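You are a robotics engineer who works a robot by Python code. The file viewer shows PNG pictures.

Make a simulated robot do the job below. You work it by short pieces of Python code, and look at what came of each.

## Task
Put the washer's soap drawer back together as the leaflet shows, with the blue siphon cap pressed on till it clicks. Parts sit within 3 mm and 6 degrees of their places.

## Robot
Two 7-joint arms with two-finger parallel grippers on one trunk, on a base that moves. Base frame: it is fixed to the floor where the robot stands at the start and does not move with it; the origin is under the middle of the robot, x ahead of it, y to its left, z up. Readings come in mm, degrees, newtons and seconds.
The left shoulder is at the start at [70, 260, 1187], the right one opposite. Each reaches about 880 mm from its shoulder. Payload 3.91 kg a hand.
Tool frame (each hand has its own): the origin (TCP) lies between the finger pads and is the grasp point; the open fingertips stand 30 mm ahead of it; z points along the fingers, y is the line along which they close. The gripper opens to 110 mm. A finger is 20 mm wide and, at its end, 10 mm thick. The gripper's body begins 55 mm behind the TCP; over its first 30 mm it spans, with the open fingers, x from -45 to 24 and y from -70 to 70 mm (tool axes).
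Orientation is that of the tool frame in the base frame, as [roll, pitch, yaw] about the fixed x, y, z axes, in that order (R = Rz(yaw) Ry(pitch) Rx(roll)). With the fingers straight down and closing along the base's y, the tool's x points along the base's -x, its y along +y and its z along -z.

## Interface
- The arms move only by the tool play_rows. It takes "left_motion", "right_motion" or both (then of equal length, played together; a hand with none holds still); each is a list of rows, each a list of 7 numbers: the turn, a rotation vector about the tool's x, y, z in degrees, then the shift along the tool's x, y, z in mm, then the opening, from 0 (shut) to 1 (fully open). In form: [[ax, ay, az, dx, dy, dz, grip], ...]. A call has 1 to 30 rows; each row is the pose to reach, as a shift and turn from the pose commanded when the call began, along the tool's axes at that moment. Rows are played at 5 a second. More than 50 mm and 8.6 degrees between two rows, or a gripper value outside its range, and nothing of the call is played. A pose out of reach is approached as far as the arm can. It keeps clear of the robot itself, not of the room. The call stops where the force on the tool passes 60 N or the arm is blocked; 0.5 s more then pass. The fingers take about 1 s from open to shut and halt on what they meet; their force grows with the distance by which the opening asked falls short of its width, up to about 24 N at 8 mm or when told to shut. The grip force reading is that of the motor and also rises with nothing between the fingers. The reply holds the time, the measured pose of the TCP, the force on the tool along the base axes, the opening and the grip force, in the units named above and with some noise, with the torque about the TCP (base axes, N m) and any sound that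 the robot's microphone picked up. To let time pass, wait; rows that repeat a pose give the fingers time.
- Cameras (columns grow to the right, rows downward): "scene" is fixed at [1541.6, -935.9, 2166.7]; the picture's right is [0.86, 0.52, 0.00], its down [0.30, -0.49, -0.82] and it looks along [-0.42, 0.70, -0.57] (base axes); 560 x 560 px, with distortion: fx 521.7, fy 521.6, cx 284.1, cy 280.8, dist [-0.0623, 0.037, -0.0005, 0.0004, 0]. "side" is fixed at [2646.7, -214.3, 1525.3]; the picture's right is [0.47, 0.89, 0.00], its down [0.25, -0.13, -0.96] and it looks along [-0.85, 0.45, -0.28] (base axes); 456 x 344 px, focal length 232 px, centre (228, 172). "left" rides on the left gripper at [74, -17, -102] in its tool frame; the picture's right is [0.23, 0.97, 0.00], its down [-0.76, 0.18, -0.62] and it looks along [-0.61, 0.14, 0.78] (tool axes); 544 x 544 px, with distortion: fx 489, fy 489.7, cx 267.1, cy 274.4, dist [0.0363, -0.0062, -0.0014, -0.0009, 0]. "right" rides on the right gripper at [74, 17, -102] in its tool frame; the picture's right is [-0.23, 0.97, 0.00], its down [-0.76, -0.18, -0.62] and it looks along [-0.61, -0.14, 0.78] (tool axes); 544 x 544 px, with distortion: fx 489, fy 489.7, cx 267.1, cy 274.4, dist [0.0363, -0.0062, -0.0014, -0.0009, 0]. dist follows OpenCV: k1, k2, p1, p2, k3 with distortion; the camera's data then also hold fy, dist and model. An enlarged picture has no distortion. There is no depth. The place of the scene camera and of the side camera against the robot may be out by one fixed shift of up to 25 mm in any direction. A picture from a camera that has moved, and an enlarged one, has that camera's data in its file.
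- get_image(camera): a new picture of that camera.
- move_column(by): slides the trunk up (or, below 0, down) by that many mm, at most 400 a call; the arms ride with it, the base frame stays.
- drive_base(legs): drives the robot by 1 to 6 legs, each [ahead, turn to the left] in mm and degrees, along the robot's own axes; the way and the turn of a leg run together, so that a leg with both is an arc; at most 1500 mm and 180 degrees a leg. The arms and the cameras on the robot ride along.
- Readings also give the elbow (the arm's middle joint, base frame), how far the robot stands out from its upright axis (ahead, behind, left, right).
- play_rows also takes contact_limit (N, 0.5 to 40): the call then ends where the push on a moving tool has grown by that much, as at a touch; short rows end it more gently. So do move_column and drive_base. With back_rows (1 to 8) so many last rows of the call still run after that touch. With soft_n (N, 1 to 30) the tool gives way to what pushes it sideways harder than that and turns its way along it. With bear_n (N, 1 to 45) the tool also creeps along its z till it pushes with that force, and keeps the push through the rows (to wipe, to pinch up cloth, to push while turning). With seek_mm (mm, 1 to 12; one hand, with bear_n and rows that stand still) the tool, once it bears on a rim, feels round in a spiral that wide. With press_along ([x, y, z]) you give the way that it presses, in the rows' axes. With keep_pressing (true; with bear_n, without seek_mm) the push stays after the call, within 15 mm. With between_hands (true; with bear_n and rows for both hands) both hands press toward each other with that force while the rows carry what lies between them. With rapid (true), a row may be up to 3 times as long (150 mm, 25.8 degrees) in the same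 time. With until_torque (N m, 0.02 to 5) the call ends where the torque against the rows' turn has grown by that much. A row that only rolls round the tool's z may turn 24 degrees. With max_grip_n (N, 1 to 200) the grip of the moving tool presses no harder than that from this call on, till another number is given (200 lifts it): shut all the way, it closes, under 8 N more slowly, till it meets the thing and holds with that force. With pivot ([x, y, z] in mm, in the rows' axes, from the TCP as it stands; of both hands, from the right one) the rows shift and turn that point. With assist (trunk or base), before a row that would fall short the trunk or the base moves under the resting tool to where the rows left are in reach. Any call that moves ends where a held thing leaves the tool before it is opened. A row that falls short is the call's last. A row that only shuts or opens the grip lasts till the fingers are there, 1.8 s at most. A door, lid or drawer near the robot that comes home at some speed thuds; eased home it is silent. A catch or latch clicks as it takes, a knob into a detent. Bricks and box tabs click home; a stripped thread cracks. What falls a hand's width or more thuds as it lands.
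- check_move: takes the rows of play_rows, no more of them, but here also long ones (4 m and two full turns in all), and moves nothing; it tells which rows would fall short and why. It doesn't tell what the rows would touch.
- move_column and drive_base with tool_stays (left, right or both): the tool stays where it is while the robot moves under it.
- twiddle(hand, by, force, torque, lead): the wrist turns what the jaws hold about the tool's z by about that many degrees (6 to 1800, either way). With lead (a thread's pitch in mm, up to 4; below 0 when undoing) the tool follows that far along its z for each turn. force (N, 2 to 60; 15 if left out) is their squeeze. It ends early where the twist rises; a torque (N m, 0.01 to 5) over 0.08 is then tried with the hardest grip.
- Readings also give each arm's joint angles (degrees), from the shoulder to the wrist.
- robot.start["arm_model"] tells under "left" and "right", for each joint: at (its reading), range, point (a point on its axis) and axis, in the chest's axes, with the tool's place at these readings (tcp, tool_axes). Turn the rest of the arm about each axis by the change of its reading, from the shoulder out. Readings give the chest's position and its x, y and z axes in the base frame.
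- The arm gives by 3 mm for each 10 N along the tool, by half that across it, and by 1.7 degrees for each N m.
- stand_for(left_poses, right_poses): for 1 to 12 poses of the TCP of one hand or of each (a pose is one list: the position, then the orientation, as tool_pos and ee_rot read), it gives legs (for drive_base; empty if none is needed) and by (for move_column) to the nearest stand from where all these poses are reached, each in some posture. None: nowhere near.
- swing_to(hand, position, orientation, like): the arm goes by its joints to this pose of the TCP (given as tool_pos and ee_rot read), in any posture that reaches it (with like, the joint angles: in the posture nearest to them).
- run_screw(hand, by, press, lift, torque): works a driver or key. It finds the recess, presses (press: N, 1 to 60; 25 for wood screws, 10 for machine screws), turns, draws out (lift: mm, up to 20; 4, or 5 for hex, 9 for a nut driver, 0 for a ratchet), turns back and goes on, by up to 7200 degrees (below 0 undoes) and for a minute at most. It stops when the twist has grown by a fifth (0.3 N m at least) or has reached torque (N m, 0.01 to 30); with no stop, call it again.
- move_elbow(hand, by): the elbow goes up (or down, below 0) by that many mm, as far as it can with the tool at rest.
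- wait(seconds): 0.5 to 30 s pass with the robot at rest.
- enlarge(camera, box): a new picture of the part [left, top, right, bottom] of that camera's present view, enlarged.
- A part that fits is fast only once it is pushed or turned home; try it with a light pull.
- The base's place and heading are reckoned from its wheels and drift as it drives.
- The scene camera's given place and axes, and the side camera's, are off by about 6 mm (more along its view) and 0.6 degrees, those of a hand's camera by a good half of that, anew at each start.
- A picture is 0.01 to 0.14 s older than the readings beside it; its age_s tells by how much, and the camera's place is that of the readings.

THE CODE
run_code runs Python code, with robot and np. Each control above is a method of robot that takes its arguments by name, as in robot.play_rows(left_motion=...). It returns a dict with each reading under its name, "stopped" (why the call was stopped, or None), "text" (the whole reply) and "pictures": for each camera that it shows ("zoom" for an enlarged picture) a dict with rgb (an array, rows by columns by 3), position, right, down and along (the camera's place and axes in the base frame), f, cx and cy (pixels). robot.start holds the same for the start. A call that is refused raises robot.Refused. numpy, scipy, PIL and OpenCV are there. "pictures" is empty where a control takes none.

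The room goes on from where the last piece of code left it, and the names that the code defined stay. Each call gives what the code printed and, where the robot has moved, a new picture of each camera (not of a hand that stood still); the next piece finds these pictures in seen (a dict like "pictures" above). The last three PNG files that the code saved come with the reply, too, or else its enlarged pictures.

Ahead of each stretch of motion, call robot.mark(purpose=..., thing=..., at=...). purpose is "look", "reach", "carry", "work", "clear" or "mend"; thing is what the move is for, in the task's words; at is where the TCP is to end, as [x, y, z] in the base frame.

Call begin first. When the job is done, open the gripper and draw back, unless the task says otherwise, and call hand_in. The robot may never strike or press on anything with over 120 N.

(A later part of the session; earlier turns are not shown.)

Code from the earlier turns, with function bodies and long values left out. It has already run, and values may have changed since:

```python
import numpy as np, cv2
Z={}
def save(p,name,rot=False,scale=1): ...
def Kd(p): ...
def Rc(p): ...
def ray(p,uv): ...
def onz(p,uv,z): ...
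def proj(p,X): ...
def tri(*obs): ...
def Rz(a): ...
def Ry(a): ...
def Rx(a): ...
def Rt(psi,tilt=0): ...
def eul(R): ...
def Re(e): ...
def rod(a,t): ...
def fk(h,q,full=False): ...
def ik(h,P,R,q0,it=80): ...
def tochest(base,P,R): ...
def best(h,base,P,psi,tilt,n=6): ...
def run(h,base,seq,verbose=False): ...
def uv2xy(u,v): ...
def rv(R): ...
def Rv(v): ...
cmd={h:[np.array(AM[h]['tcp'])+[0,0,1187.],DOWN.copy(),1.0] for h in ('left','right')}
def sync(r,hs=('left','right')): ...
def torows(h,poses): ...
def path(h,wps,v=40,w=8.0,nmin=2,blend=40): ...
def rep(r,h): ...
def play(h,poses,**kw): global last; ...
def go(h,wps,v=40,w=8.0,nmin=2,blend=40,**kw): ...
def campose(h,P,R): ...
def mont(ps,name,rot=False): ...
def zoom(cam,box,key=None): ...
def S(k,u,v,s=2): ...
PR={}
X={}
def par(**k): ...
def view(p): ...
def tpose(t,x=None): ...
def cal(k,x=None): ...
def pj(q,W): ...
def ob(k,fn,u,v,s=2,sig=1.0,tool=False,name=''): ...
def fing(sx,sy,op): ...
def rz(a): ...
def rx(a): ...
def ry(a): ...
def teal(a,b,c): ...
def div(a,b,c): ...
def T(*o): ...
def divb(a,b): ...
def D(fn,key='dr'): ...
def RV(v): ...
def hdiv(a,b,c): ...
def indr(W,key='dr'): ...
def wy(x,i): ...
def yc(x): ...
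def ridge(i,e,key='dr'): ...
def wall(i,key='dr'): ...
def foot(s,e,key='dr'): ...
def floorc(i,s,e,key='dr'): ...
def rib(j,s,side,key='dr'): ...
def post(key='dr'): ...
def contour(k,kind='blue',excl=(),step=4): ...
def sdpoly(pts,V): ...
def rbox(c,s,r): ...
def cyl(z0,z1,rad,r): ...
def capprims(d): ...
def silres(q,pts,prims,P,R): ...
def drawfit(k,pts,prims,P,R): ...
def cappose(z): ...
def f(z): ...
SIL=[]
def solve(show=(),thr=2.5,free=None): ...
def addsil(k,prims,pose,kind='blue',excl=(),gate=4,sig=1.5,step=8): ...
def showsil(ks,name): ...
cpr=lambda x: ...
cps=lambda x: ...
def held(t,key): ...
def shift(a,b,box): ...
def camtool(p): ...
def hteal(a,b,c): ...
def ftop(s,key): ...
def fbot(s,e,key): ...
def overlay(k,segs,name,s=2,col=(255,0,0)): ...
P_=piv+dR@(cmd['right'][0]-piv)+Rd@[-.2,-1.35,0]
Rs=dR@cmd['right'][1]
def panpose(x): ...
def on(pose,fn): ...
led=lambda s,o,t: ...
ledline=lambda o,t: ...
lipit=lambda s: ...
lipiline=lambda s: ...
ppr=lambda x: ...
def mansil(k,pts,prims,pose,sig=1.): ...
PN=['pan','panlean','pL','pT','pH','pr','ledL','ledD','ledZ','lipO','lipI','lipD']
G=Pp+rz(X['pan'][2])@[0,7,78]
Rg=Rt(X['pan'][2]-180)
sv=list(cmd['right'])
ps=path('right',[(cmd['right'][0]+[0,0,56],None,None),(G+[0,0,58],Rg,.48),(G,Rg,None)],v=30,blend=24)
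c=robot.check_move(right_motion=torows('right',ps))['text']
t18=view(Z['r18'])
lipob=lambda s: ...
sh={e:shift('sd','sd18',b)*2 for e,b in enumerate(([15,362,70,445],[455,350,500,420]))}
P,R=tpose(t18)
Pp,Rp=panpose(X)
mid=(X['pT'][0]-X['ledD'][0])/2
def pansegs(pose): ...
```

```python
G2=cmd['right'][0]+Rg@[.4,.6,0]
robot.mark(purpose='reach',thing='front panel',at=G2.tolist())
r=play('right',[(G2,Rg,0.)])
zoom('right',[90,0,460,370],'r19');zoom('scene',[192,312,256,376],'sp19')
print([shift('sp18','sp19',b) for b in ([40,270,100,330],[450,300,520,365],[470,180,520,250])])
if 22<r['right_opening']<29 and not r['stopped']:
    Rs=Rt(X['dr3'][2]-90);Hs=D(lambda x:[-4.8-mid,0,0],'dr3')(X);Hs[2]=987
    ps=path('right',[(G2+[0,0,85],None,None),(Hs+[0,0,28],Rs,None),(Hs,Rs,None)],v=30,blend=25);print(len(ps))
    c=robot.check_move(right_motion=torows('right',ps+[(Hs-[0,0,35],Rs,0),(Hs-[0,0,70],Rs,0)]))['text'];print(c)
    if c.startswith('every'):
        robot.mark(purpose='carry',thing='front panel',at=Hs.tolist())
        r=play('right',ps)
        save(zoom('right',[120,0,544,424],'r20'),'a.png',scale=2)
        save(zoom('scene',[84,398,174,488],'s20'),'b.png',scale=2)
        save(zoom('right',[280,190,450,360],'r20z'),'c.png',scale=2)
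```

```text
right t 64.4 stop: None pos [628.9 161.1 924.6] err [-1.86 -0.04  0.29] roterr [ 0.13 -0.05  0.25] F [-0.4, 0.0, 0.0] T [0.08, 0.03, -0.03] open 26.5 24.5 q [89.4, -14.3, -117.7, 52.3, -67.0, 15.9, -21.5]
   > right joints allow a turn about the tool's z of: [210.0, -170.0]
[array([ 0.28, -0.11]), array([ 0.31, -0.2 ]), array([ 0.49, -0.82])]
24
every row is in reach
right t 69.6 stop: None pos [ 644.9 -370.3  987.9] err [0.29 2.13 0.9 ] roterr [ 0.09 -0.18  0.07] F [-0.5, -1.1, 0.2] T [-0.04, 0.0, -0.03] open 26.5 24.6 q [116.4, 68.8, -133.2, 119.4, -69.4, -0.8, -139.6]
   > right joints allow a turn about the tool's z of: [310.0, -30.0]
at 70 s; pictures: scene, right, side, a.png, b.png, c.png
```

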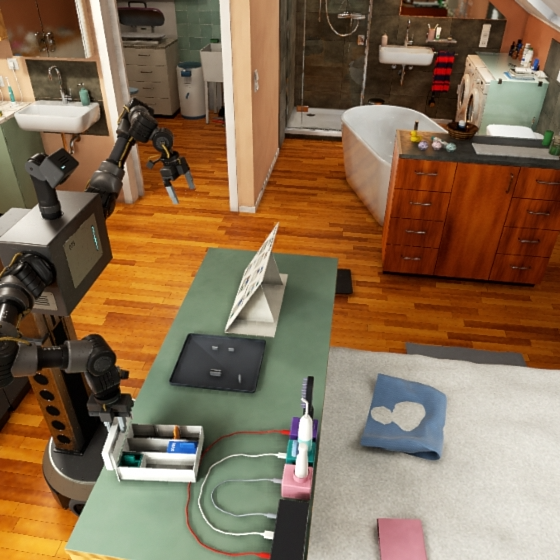

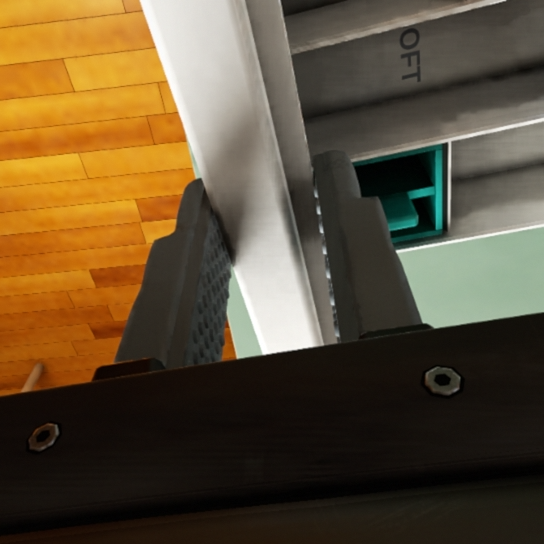

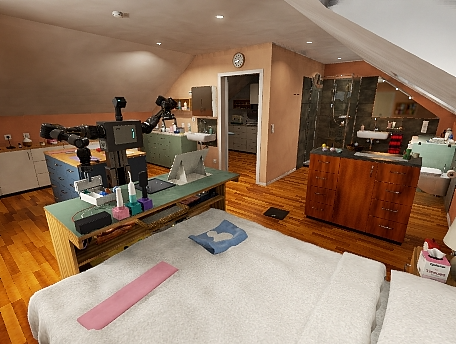

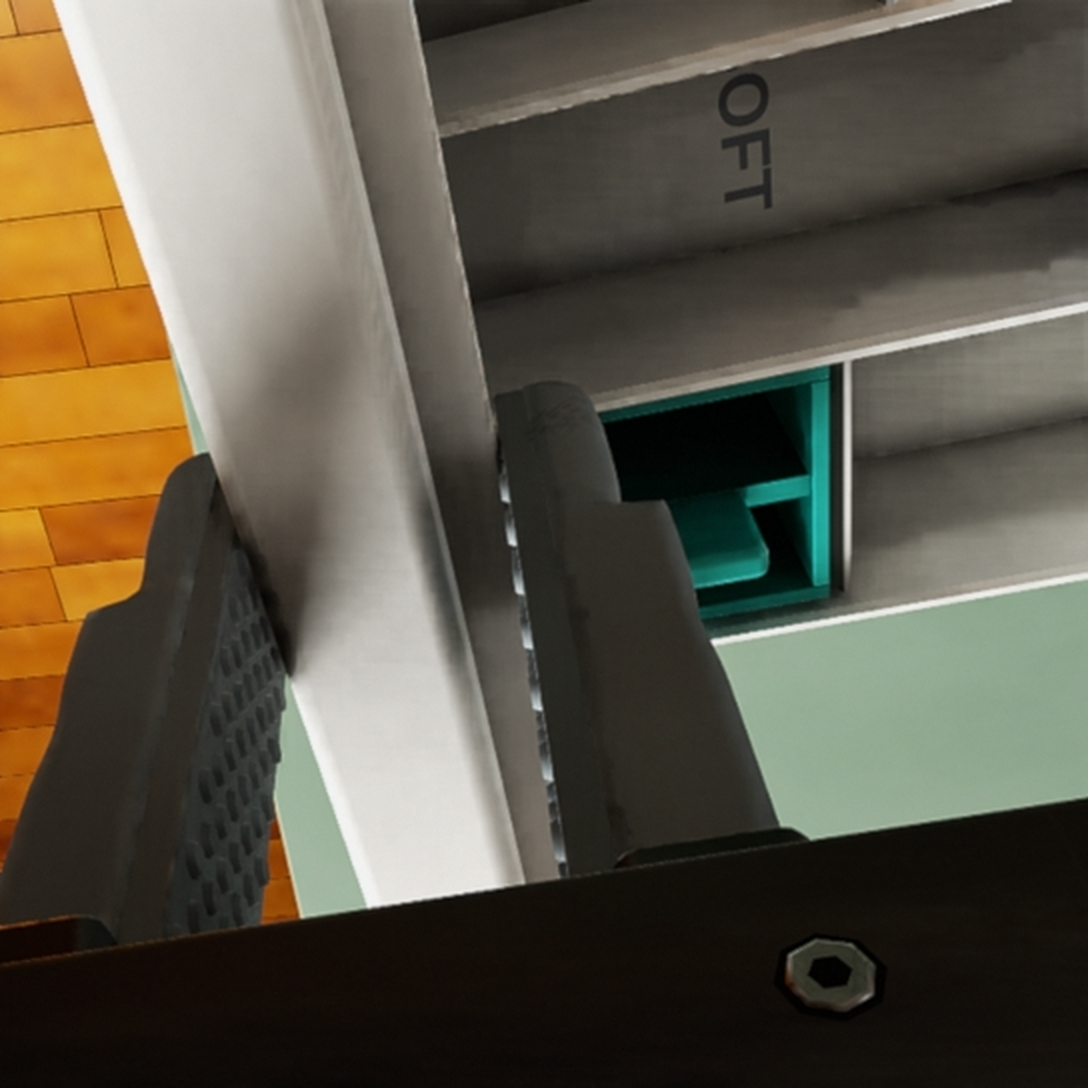

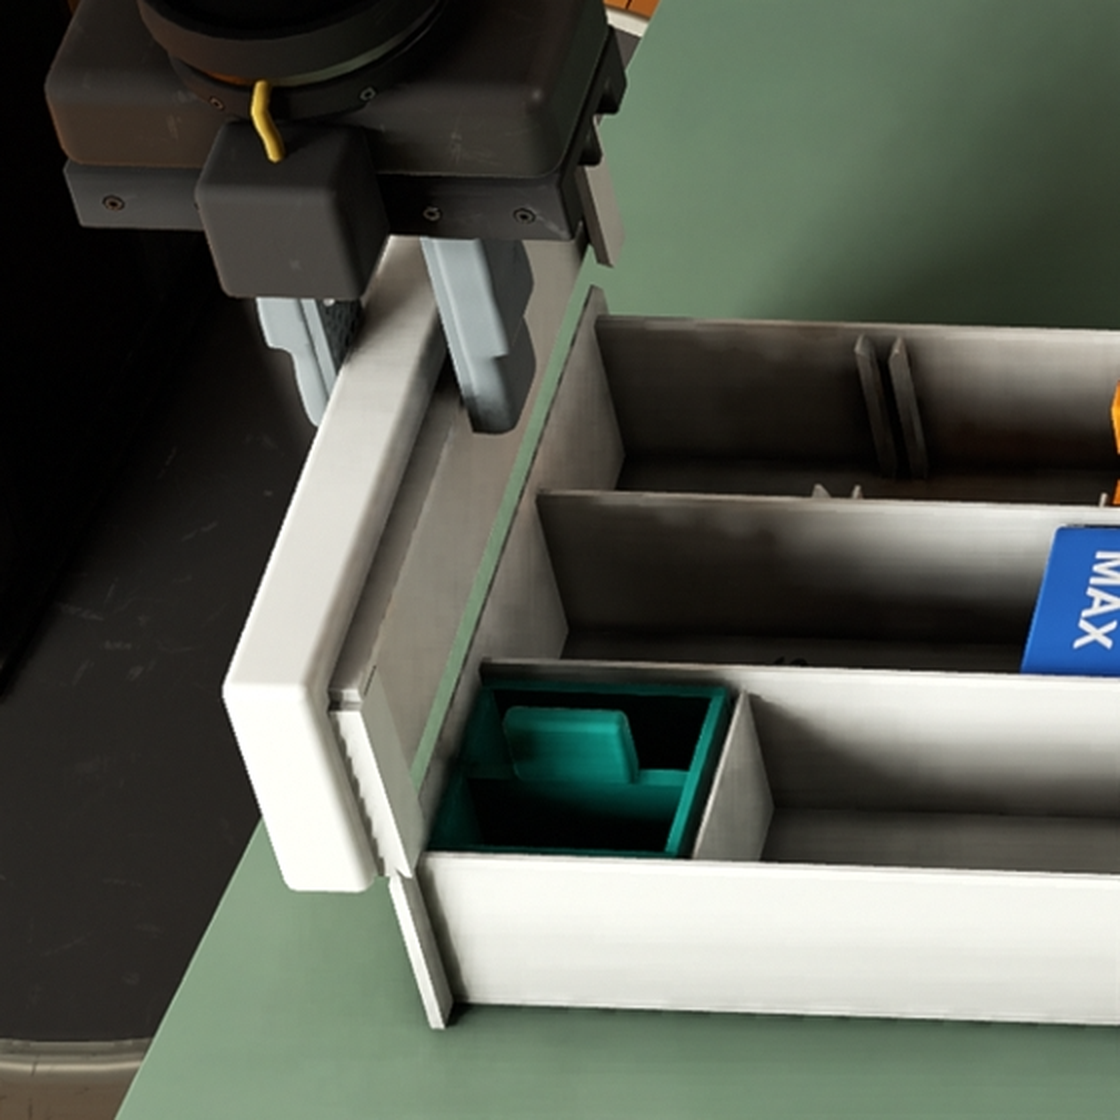

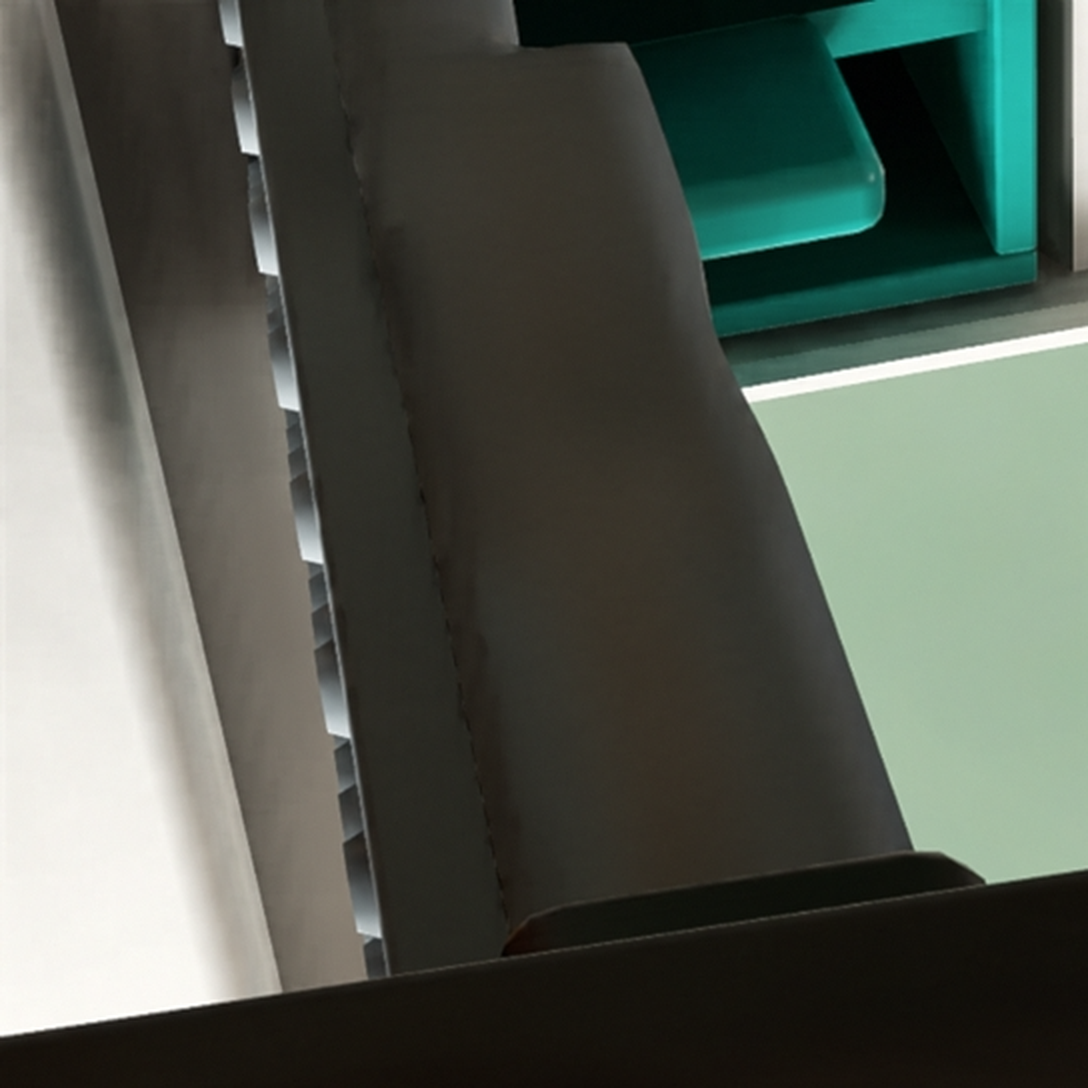

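```python
t20=view(Z['r20']);PR[f'vp{t20}'][1][:]=.7
zoom('right',[90,0,460,370],'r20s')
par(hpan=([0.1,mid,78.2],[.3,.4,.3]),hpanr=([0,0,0],[.6,.25,.3]))
hp20=held(t20,'hpan')
mansil('r20',[(53,0),(174,350),(367,907)],ppr,hp20)
for k,fn,u,v,sg in [('r20',ledline(1,0),414,0,1),('r20',ledline(1,0),489,390,1),('r20',ledline(0,1),324,0,1),('r20',ledline(0,1),526,882,1)]: ob(k,on(hp20,fn),u,v,sig=sg)
pk3=D(lambda x:[[x['xp'][0],0,x['hpk'][0]],[x['xp'][0],-70,x['hpk'][0]]],'dr3')
ob('r20',pk3,848,368);ob('r20',pk3,847,588)
for i,u,v in [(-1.5,720,641),(-1.5,1087,575),(-.5,1087,307),(-.5,850,356),(.5,445,135),(.5,990,3)]: ob('r20',wall(i,'dr3'),u,v)
ob('s20',ftop(1,'dr3'),592,285);ob('s20',fbot(-1,1,'dr3'),431,1028);ob('s20',fbot(-1,0,'dr3'),445,1028);ob('s20',ridge(-1.5,0,'dr3'),420,852);ob('s20',ridge(1.5,0,'dr3'),598,315);ob('s20',ridge(.5,0,'dr3'),541,490)
mansil('s20',[(330,891),(255,800),(240,646),(325,410),(440,700),(520,443),(570,288)],ppr,hp20)
for fn,u,v in [(led(-1,0,1),332,689),(led(-1,1,1),357,689)]: ob('s20',on(hp20,fn),u,v)
solve(['hpan','hpanr','dr3','pL','pT','pr','ft','fhw'])
def rpt():
    Pq,Rq=hp20(X)
    for a,z in [(-85,0),(85,0),(-85,58),(85,58)]: print('slot centre',indr(Pq+Rq@[a,-2.8,z],'dr3'))
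    print('rot',rv(rz(X['dr3'][2]).T@Rq@rz(-90)),'flange centre x',-X['ft']/2)
    P,R=tpose(t20);print('tool-cmd',P-cmd['right'][0],rv(R@cmd['right'][1].T))
rpt()
zoom('scene',[100,448,132,480],'s20a');zoom('scene',[118,402,150,434],'s20b')
save(Z['s20a'],'a.png',scale=2);save(Z['s20b'],'b.png',scale=2)
overlay('s20',pansegs(hp20)+[[ftop(1,'dr3')(X),ftop(-1,'dr3')(X)]],'c.png')
```

```text
rms 0.63 [('r2d(274,94)', [1.3, 2.6]), ('sp17(120,636)', [-0.6, -3.0]), ('r2p(466,257)', [-1.0, 3.7])]
sil [('st', 0.29), ('r2', 0.17), ('r4b', 0.28), ('r8', 0.17), ('s8', 0.32), ('r10', 0.47), ('s10', 0.15), ('sp17', 0.32), ('r2p', 0.84), ('r3b', 0.3), ('r18', 0.45), ('r18z', 0.45), ('r20', 0.32), ('s20', 0.57)]
hpan [ 0.05  6.62 78.29] +- [0.29 0.33 0.29]
hpanr [ 0.02  0.12 -0.12] +- [0.3  0.22 0.12]
dr3 [ 654.48 -367.19   28.25] +- [0.33 0.35 0.09]
pL [193.01] +- [0.45]
pT [19.62] +- [0.21]
pr [0.1] +- [0.39]
ft [3.97] +- [0.29]
fhw [84.97] +- [0.29]
slot centre [ -0.54 -83.08  66.99]
slot centre [-1.   86.92 67.36]
slot centre [ -0.63 -83.21 124.99]
slot centre [ -1.09  86.79 125.36]
rot [ 0.13 -0.09  0.16] flange centre x [-1.98]
tool-cmd [-0.11  1.97  0.38] [ 0.06 -0.09  0.06]
at 70 s; pictures: a.png, b.png, c.png
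```

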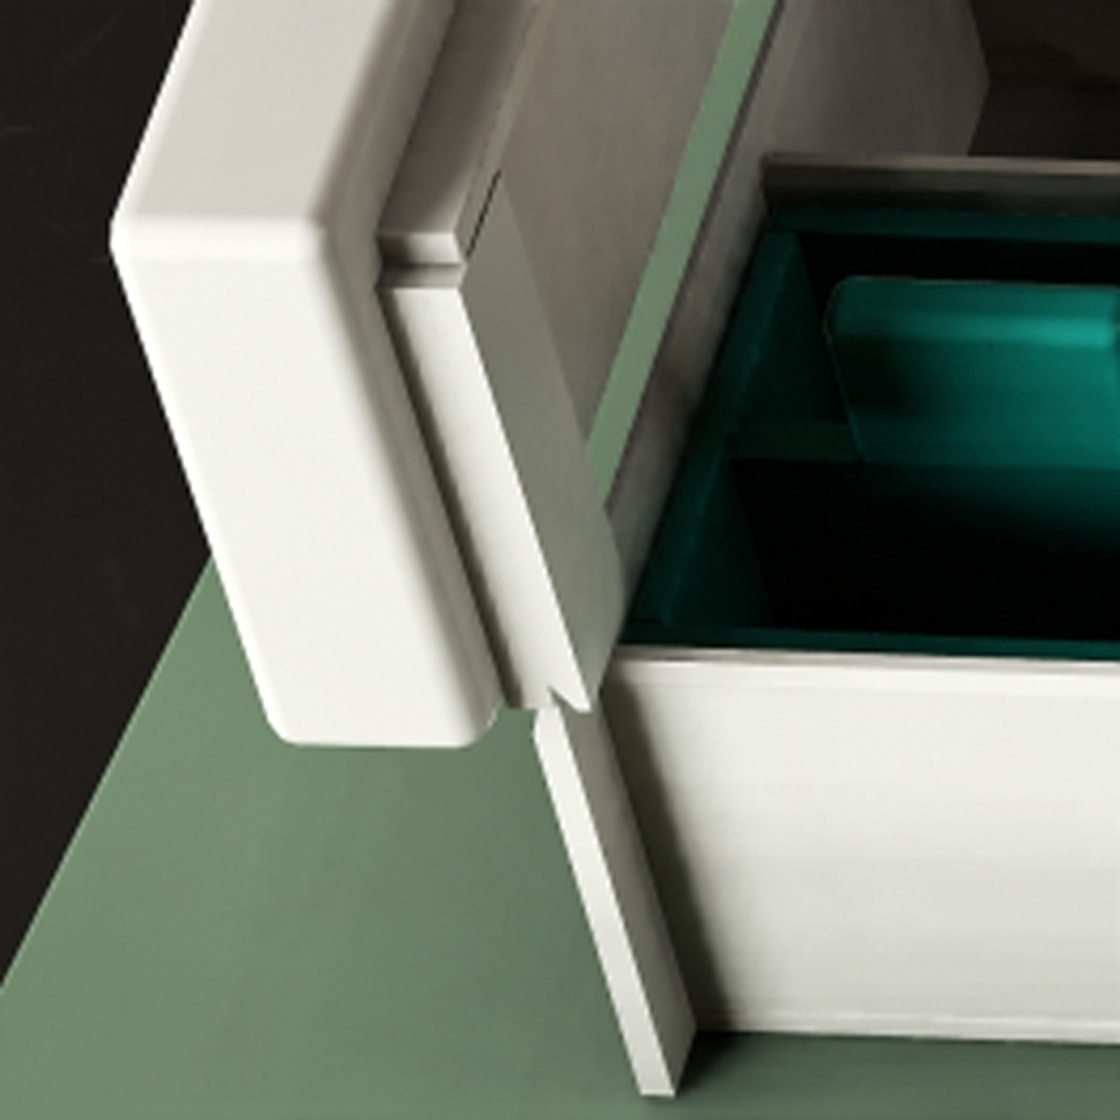

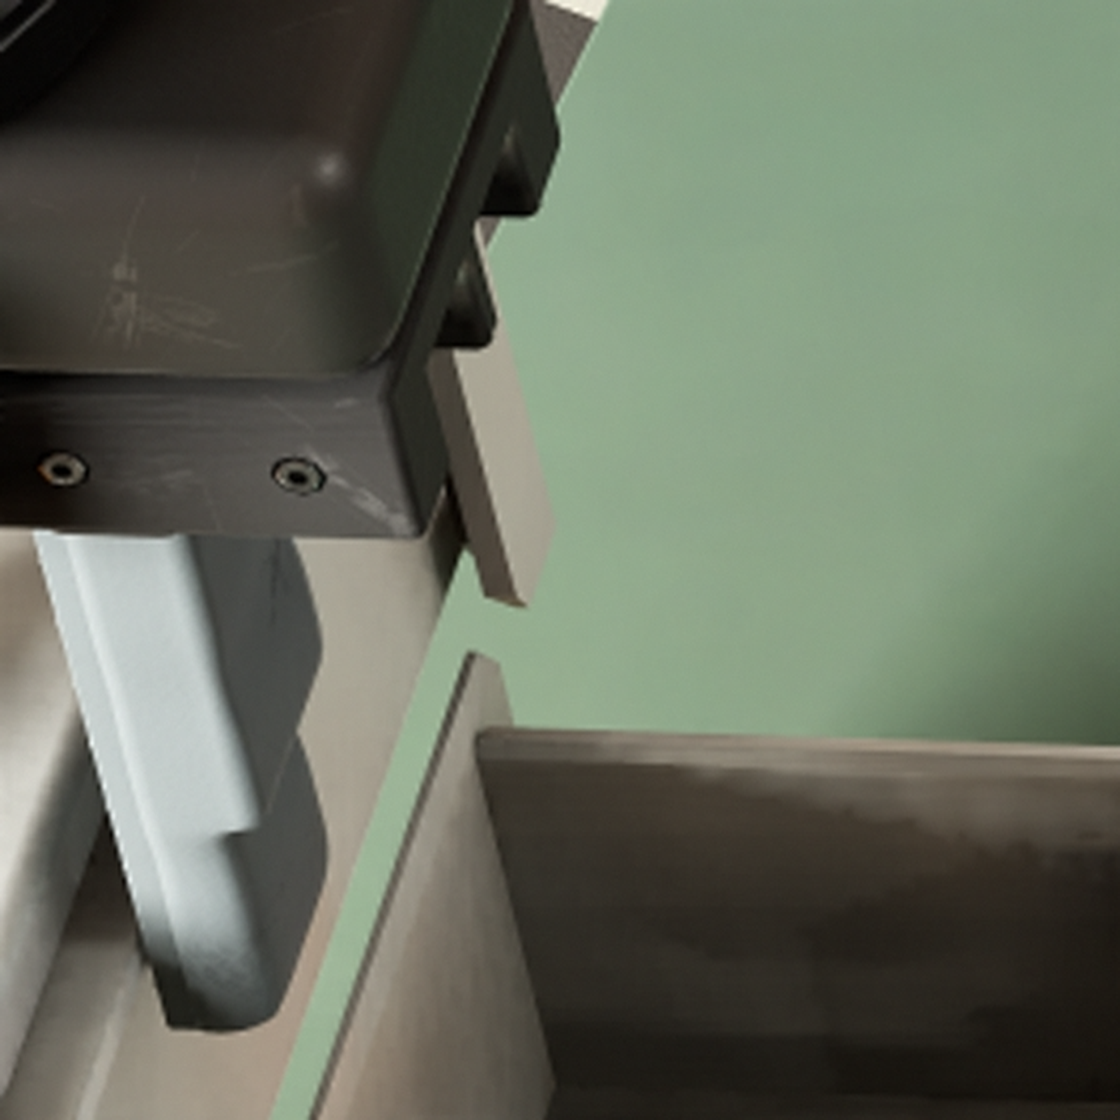

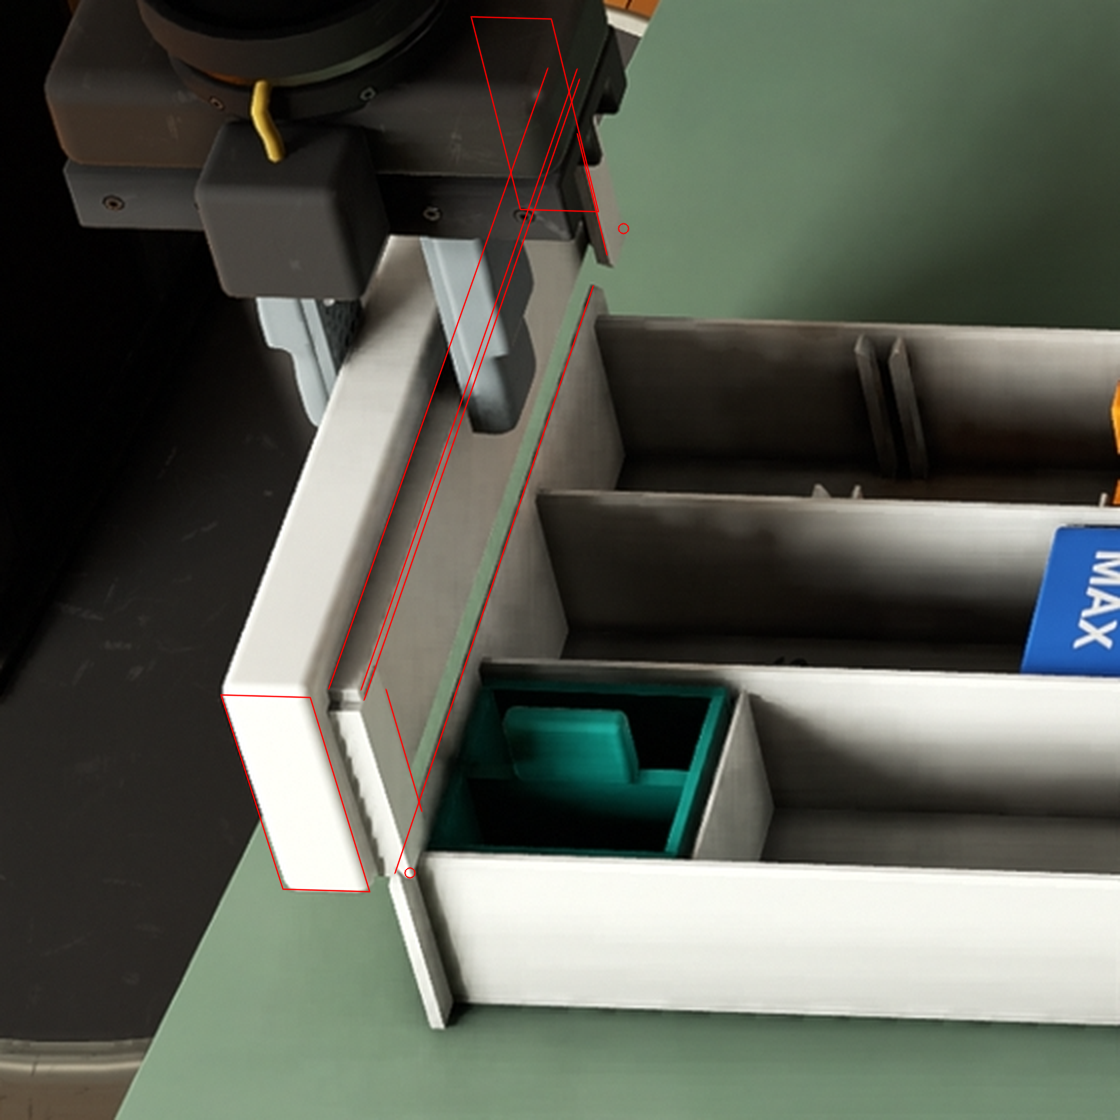

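```python
Rd=rz(X['dr3'][2]);dR=Rd@Rv([-.1,.05,-.15])@Rd.T
piv=cmd['right'][0]+cmd['right'][1]@[0,9,78]
P_=piv+dR@(cmd['right'][0]-piv)+Rd@[-1.2,-1.9,0];Rs=dR@cmd['right'][1]
robot.mark(purpose='carry',thing='front panel',at=(P_-[0,0,67]).tolist())
dz=[1.5,4,7,10,13,16,20,25,30,35,40,45,50,55,59,62,64.5,66,67.5]
r=play('right',[(P_-[0,0,d],Rs,0.) for d in dz],contact_limit=6)
print(P_)
save(zoom('right',[120,0,544,424],'r21'),'a.png',scale=2)
save(zoom('scene',[84,398,174,488],'s21'),'b.png',scale=2)
```

```text
right t 73.7 stop: None pos [ 646.3 -375.2  922. ] err [ 1.86 -0.7   2.49] roterr [ 0.29 -0.13  0.22] F [-0.2, -0.6, 1.3] T [0.08, 0.07, 0.0] open 26.5 24.0 q [97.5, 69.1, -123.1, 113.7, -64.6, -7.7, -144.5]
   > right joints allow a turn about the tool's z of: [310.0, -30.0]
[ 644.44 -374.5   987.01]
at 74 s; pictures: scene, right, side, a.png, b.png
```

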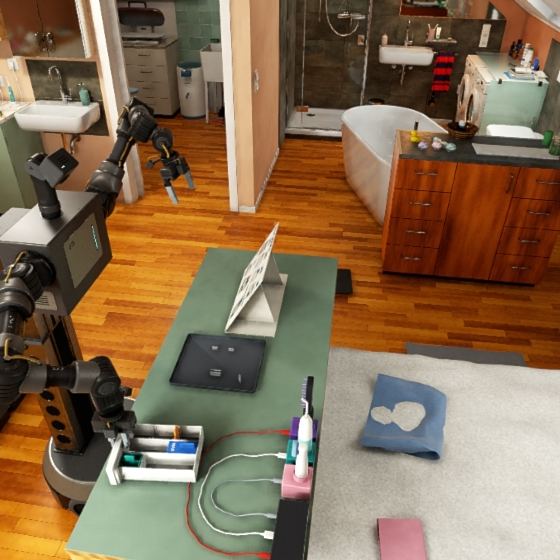

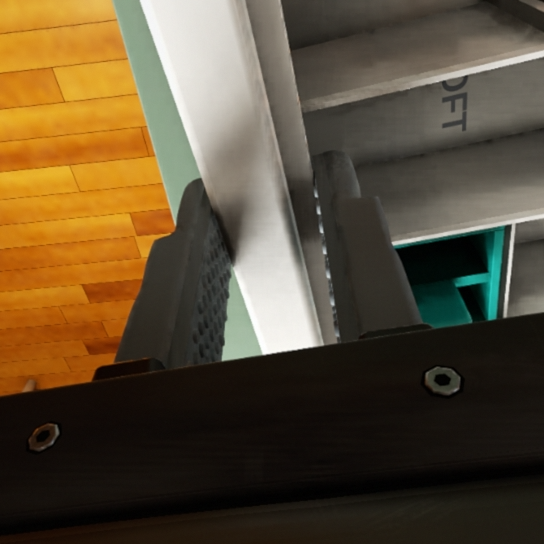

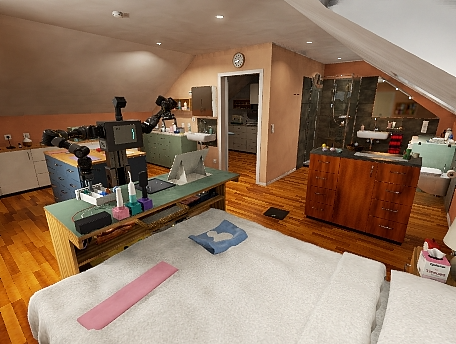

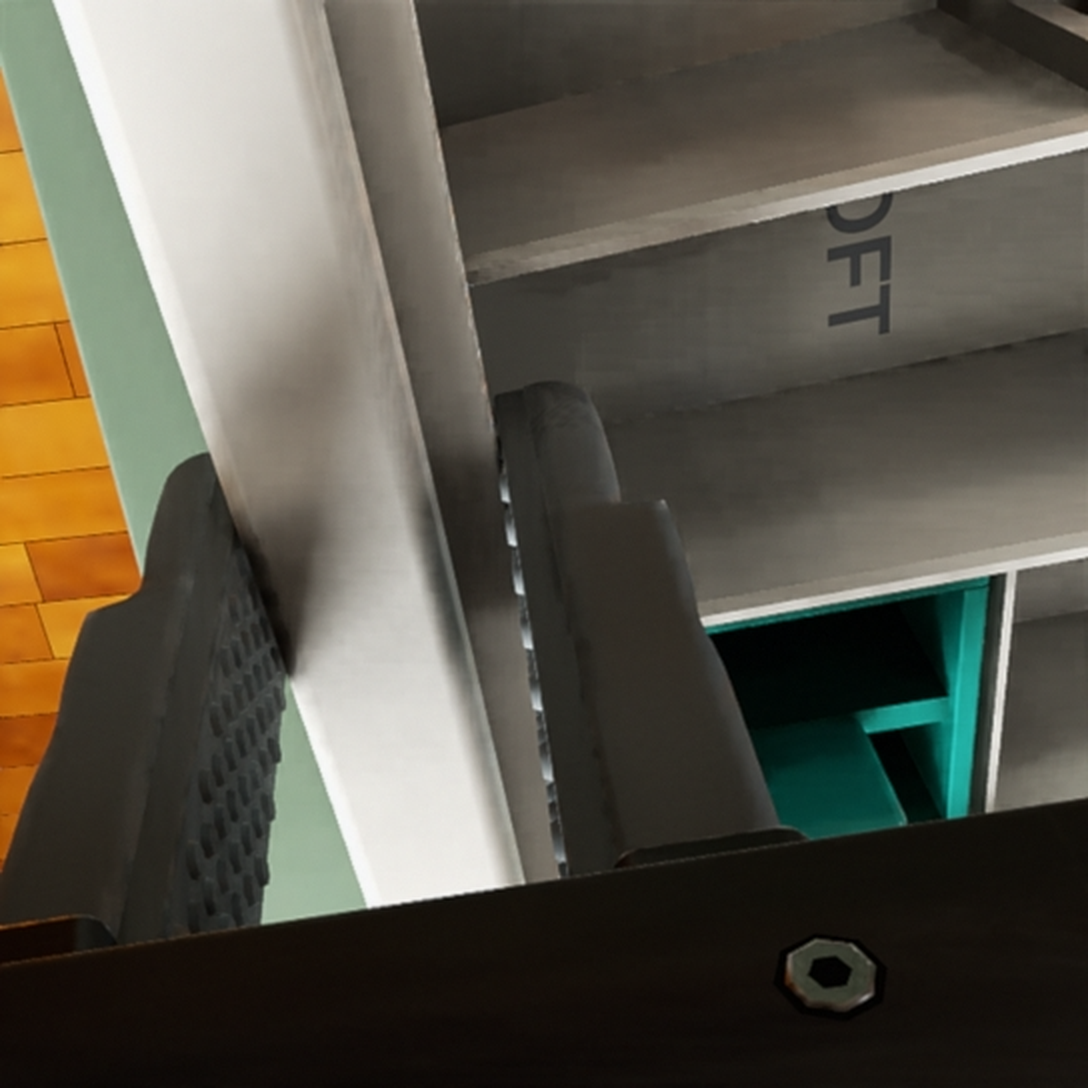

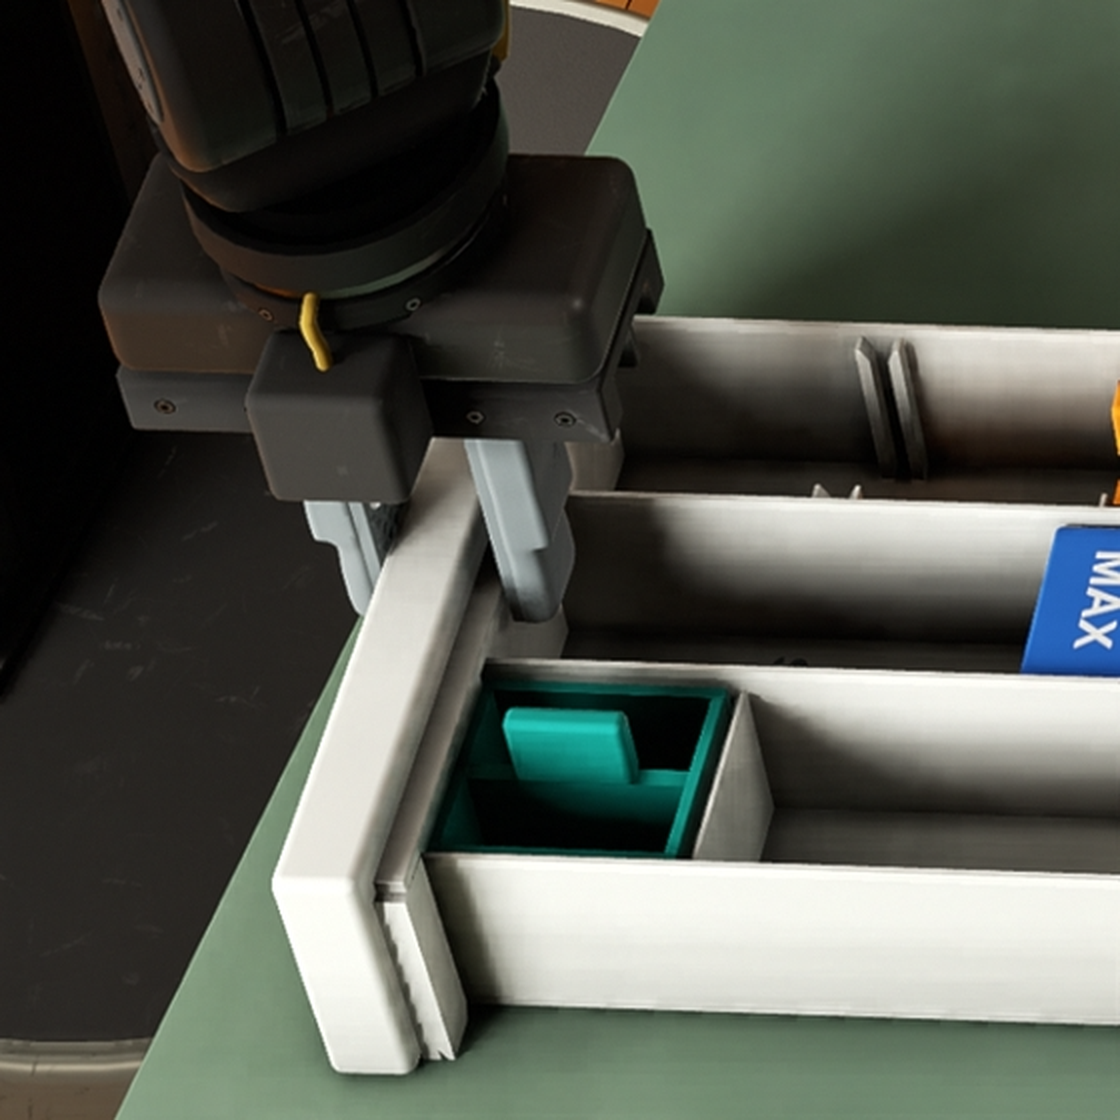

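```python
Q=cmd['right'][0].copy()
robot.mark(purpose='work',thing='front panel',at=(Q-[0,0,1]).tolist())
r=play('right',[(Q-[0,0,d],Rs,0.) for d in (1.5,3,4)],contact_limit=18)
zoom('scene',[84,398,174,488],'s22');zoom('right',[120,0,544,424],'r22')
print(shift('s21','s22',[125,420,215,545]))
t22=view(Z['r22']);PR[f'vp{t22}'][1][:]=2;hp22=held(t22,'hpan')
d=shift('s21','s22',[125,420,215,545])*2
for fn,u,v in [(led(-1,0,1),380,881),(led(-1,1,1),405,882)]: ob('s22',on(hp22,fn),u+d[0],v+d[1])
mansil('s22',np.array([(375,1074),(304,985),(290,835),(352,660)])+d,ppr,hp22)
save(Z['r22'],'a.png',scale=2);save(Z['s22'],'b.png',scale=2)
```

```text
right t 74.5 stop: None pos [ 646.3 -375.1  921.9] err [ 1.86 -0.6   6.39] roterr [ 0.25 -0.04  0.22] F [0.8, -1.8, 10.7] T [-0.04, 0.16, -0.01] open 26.5 24.3 q [97.3, 69.0, -123.1, 113.4, -64.5, -7.6, -144.7]
   > right joints allow a turn about the tool's z of: [310.0, -30.0]
[-0.17 -0.19]
at 75 s; pictures: scene, side, a.png, b.png
```

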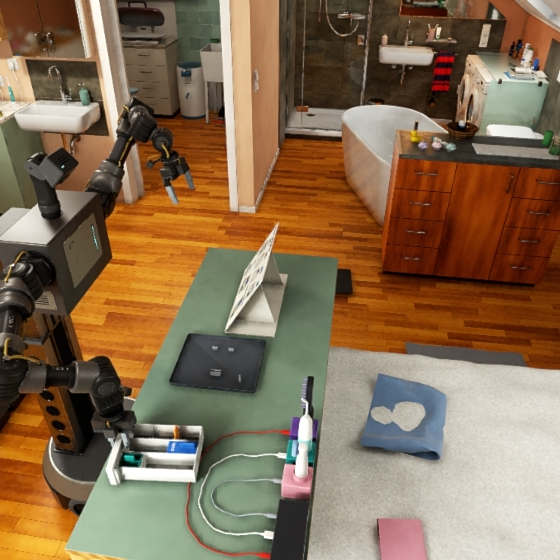

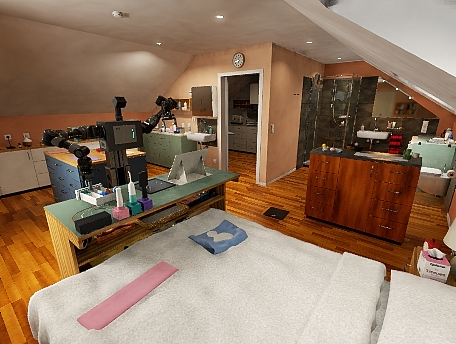

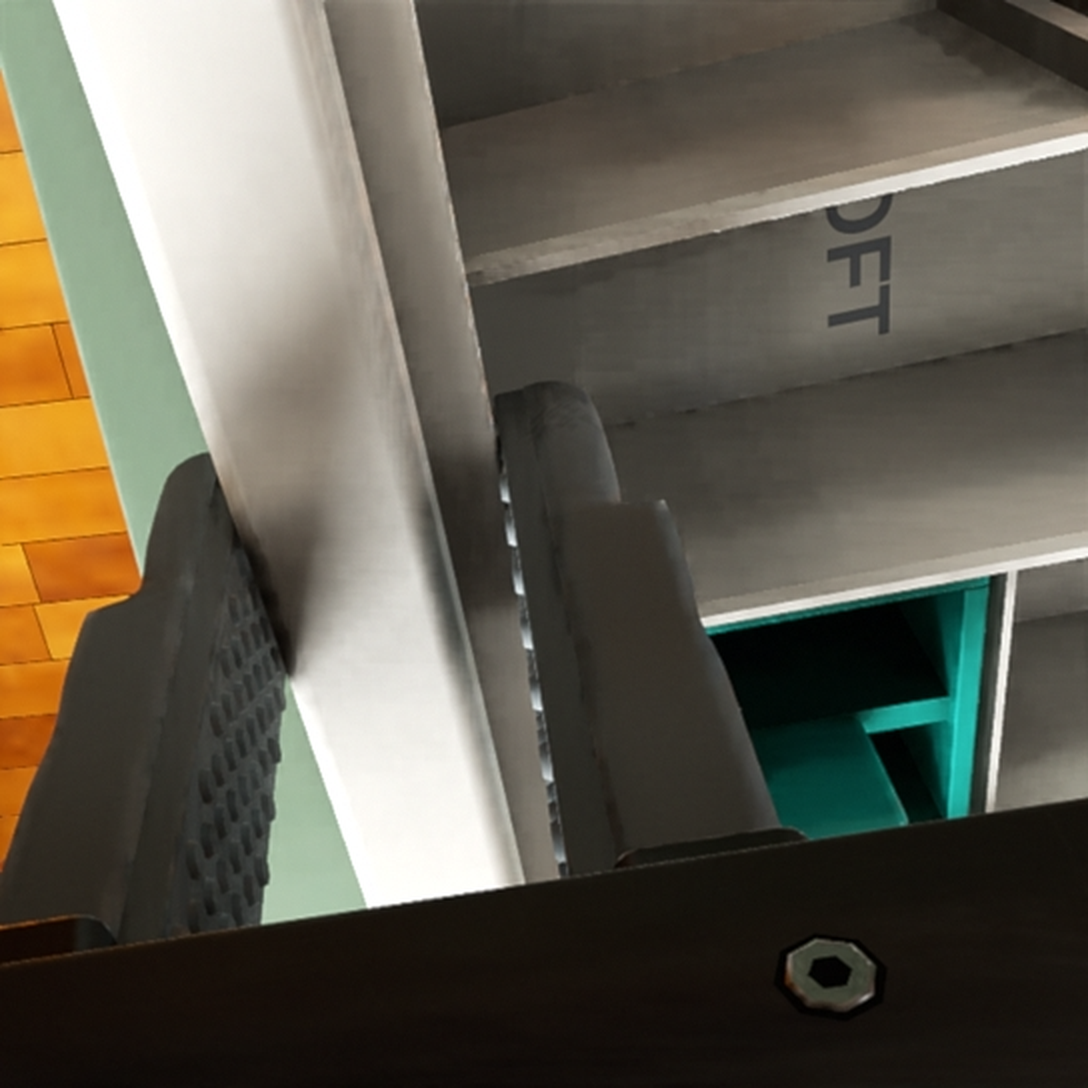

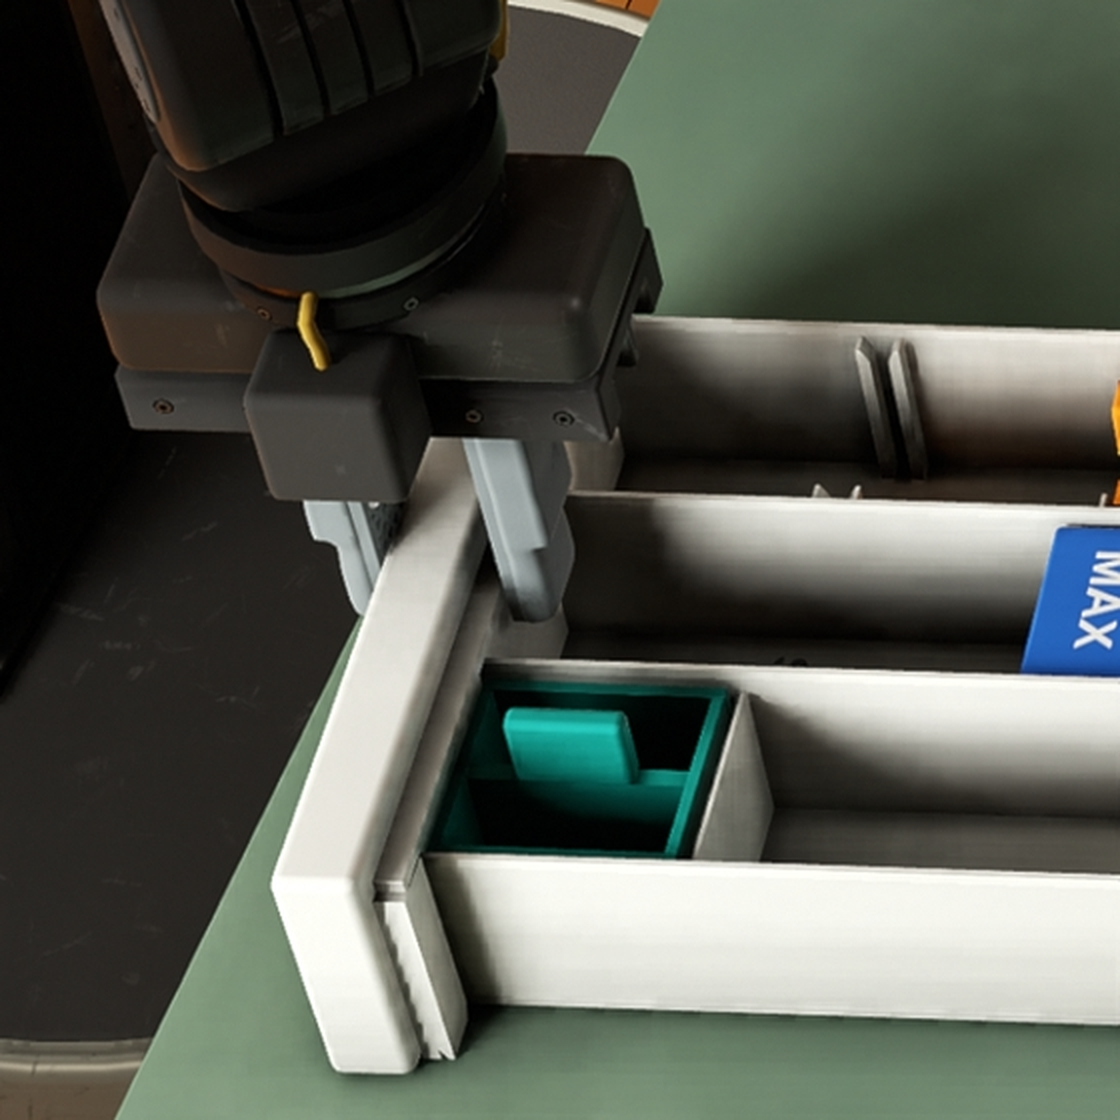

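```python
print(shift('s20','s22',[400,150,500,260]))
ob('r22',pk3,1012,578,sig=1.5);ob('r22',pk3,990,810,sig=1.5)
for i,u,v in [(-.5,1087,553),(-.5,705,623),(.5,1087,140),(.5,880,186)]: ob('r22',wall(i,'dr3'),u,v,sig=1.5)
solve([],free=[f'vp{t22}',f'vr{t22}'])
Pq,Rq=hp22(X)
for a,z in [(-85,0),(85,0)]: print('slot centre',indr(Pq+Rq@[a,-2.8,z],'dr3'))
print(X['ledZ'],X['fH'],X['lipZ'])
```

```text
[-1.06  1.09]
rms 0.64 [('r2d(274,94)', [1.3, 2.6]), ('sp17(120,636)', [-0.6, -3.0]), ('r2p(466,257)', [-1.0, 3.7]), ('s22(379.65272521972656,880.6195068359375)', [-2.6, 0.6])]
sil [('st', 0.29), ('r2', 0.17), ('r4b', 0.28), ('r8', 0.17), ('s8', 0.32), ('r10', 0.47), ('s10', 0.15), ('sp17', 0.32), ('r2p', 0.84), ('r3b', 0.3), ('r18', 0.45), ('r18z', 0.45), ('r20', 0.32), ('s20', 0.57), ('s22', 0.25)]
slot centre [ -1.55 -86.05   0.52]
slot centre [-1.71 83.95  0.9 ]
[58.9  62.56] [57.54] [-0.]
at 75 s; pictures: none, as the robot has not moved
```

```python
E=D(lambda x:[-10,110,0],'dr3')(X);E[2]=1085
sv=list(cmd['right']);cmd['right']=[Q.copy(),Rs,.42]
ps=path('right',[(Q+[0,0,60],None,.6),(E,None,1.)],v=32,blend=25);cmd['right']=sv
c=robot.check_move(right_motion=torows('right',ps))['text'];print(c)
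if c.startswith('every'):
    robot.mark(purpose='clear',thing='front panel',at=E.tolist())
    r=play('right',[(Q,Rs,0.),(Q,Rs,.42)]+ps)
    save(zoom('scene',[100,398,212,510],'s23'),'a.png',scale=2)
    save(zoom('right',[200,20,544,364],'r23'),'b.png',scale=2)
    zoom('scene',[116,412,156,452],'s23a');zoom('right',[215,50,335,170],'r23a');mont([Z['s23a'],Z['r23a']],'c.png')
```

```text
every row is in reach
right t 77.6 stop: None pos [ 592.6 -274.5 1086.5] err [-1.01  0.52  1.5 ] roterr [ 0.03 -0.27  0.02] F [0.6, -0.1, -1.2] T [0.02, -0.02, 0.01] open 109.9 0.0 q [125.2, 55.9, -122.7, 136.3, -74.7, 11.1, -110.2]
   > right joints allow a turn about the tool's z of: [280.0, -60.0]
at 78 s; pictures: scene, right, side, a.png, b.png, c.png
```

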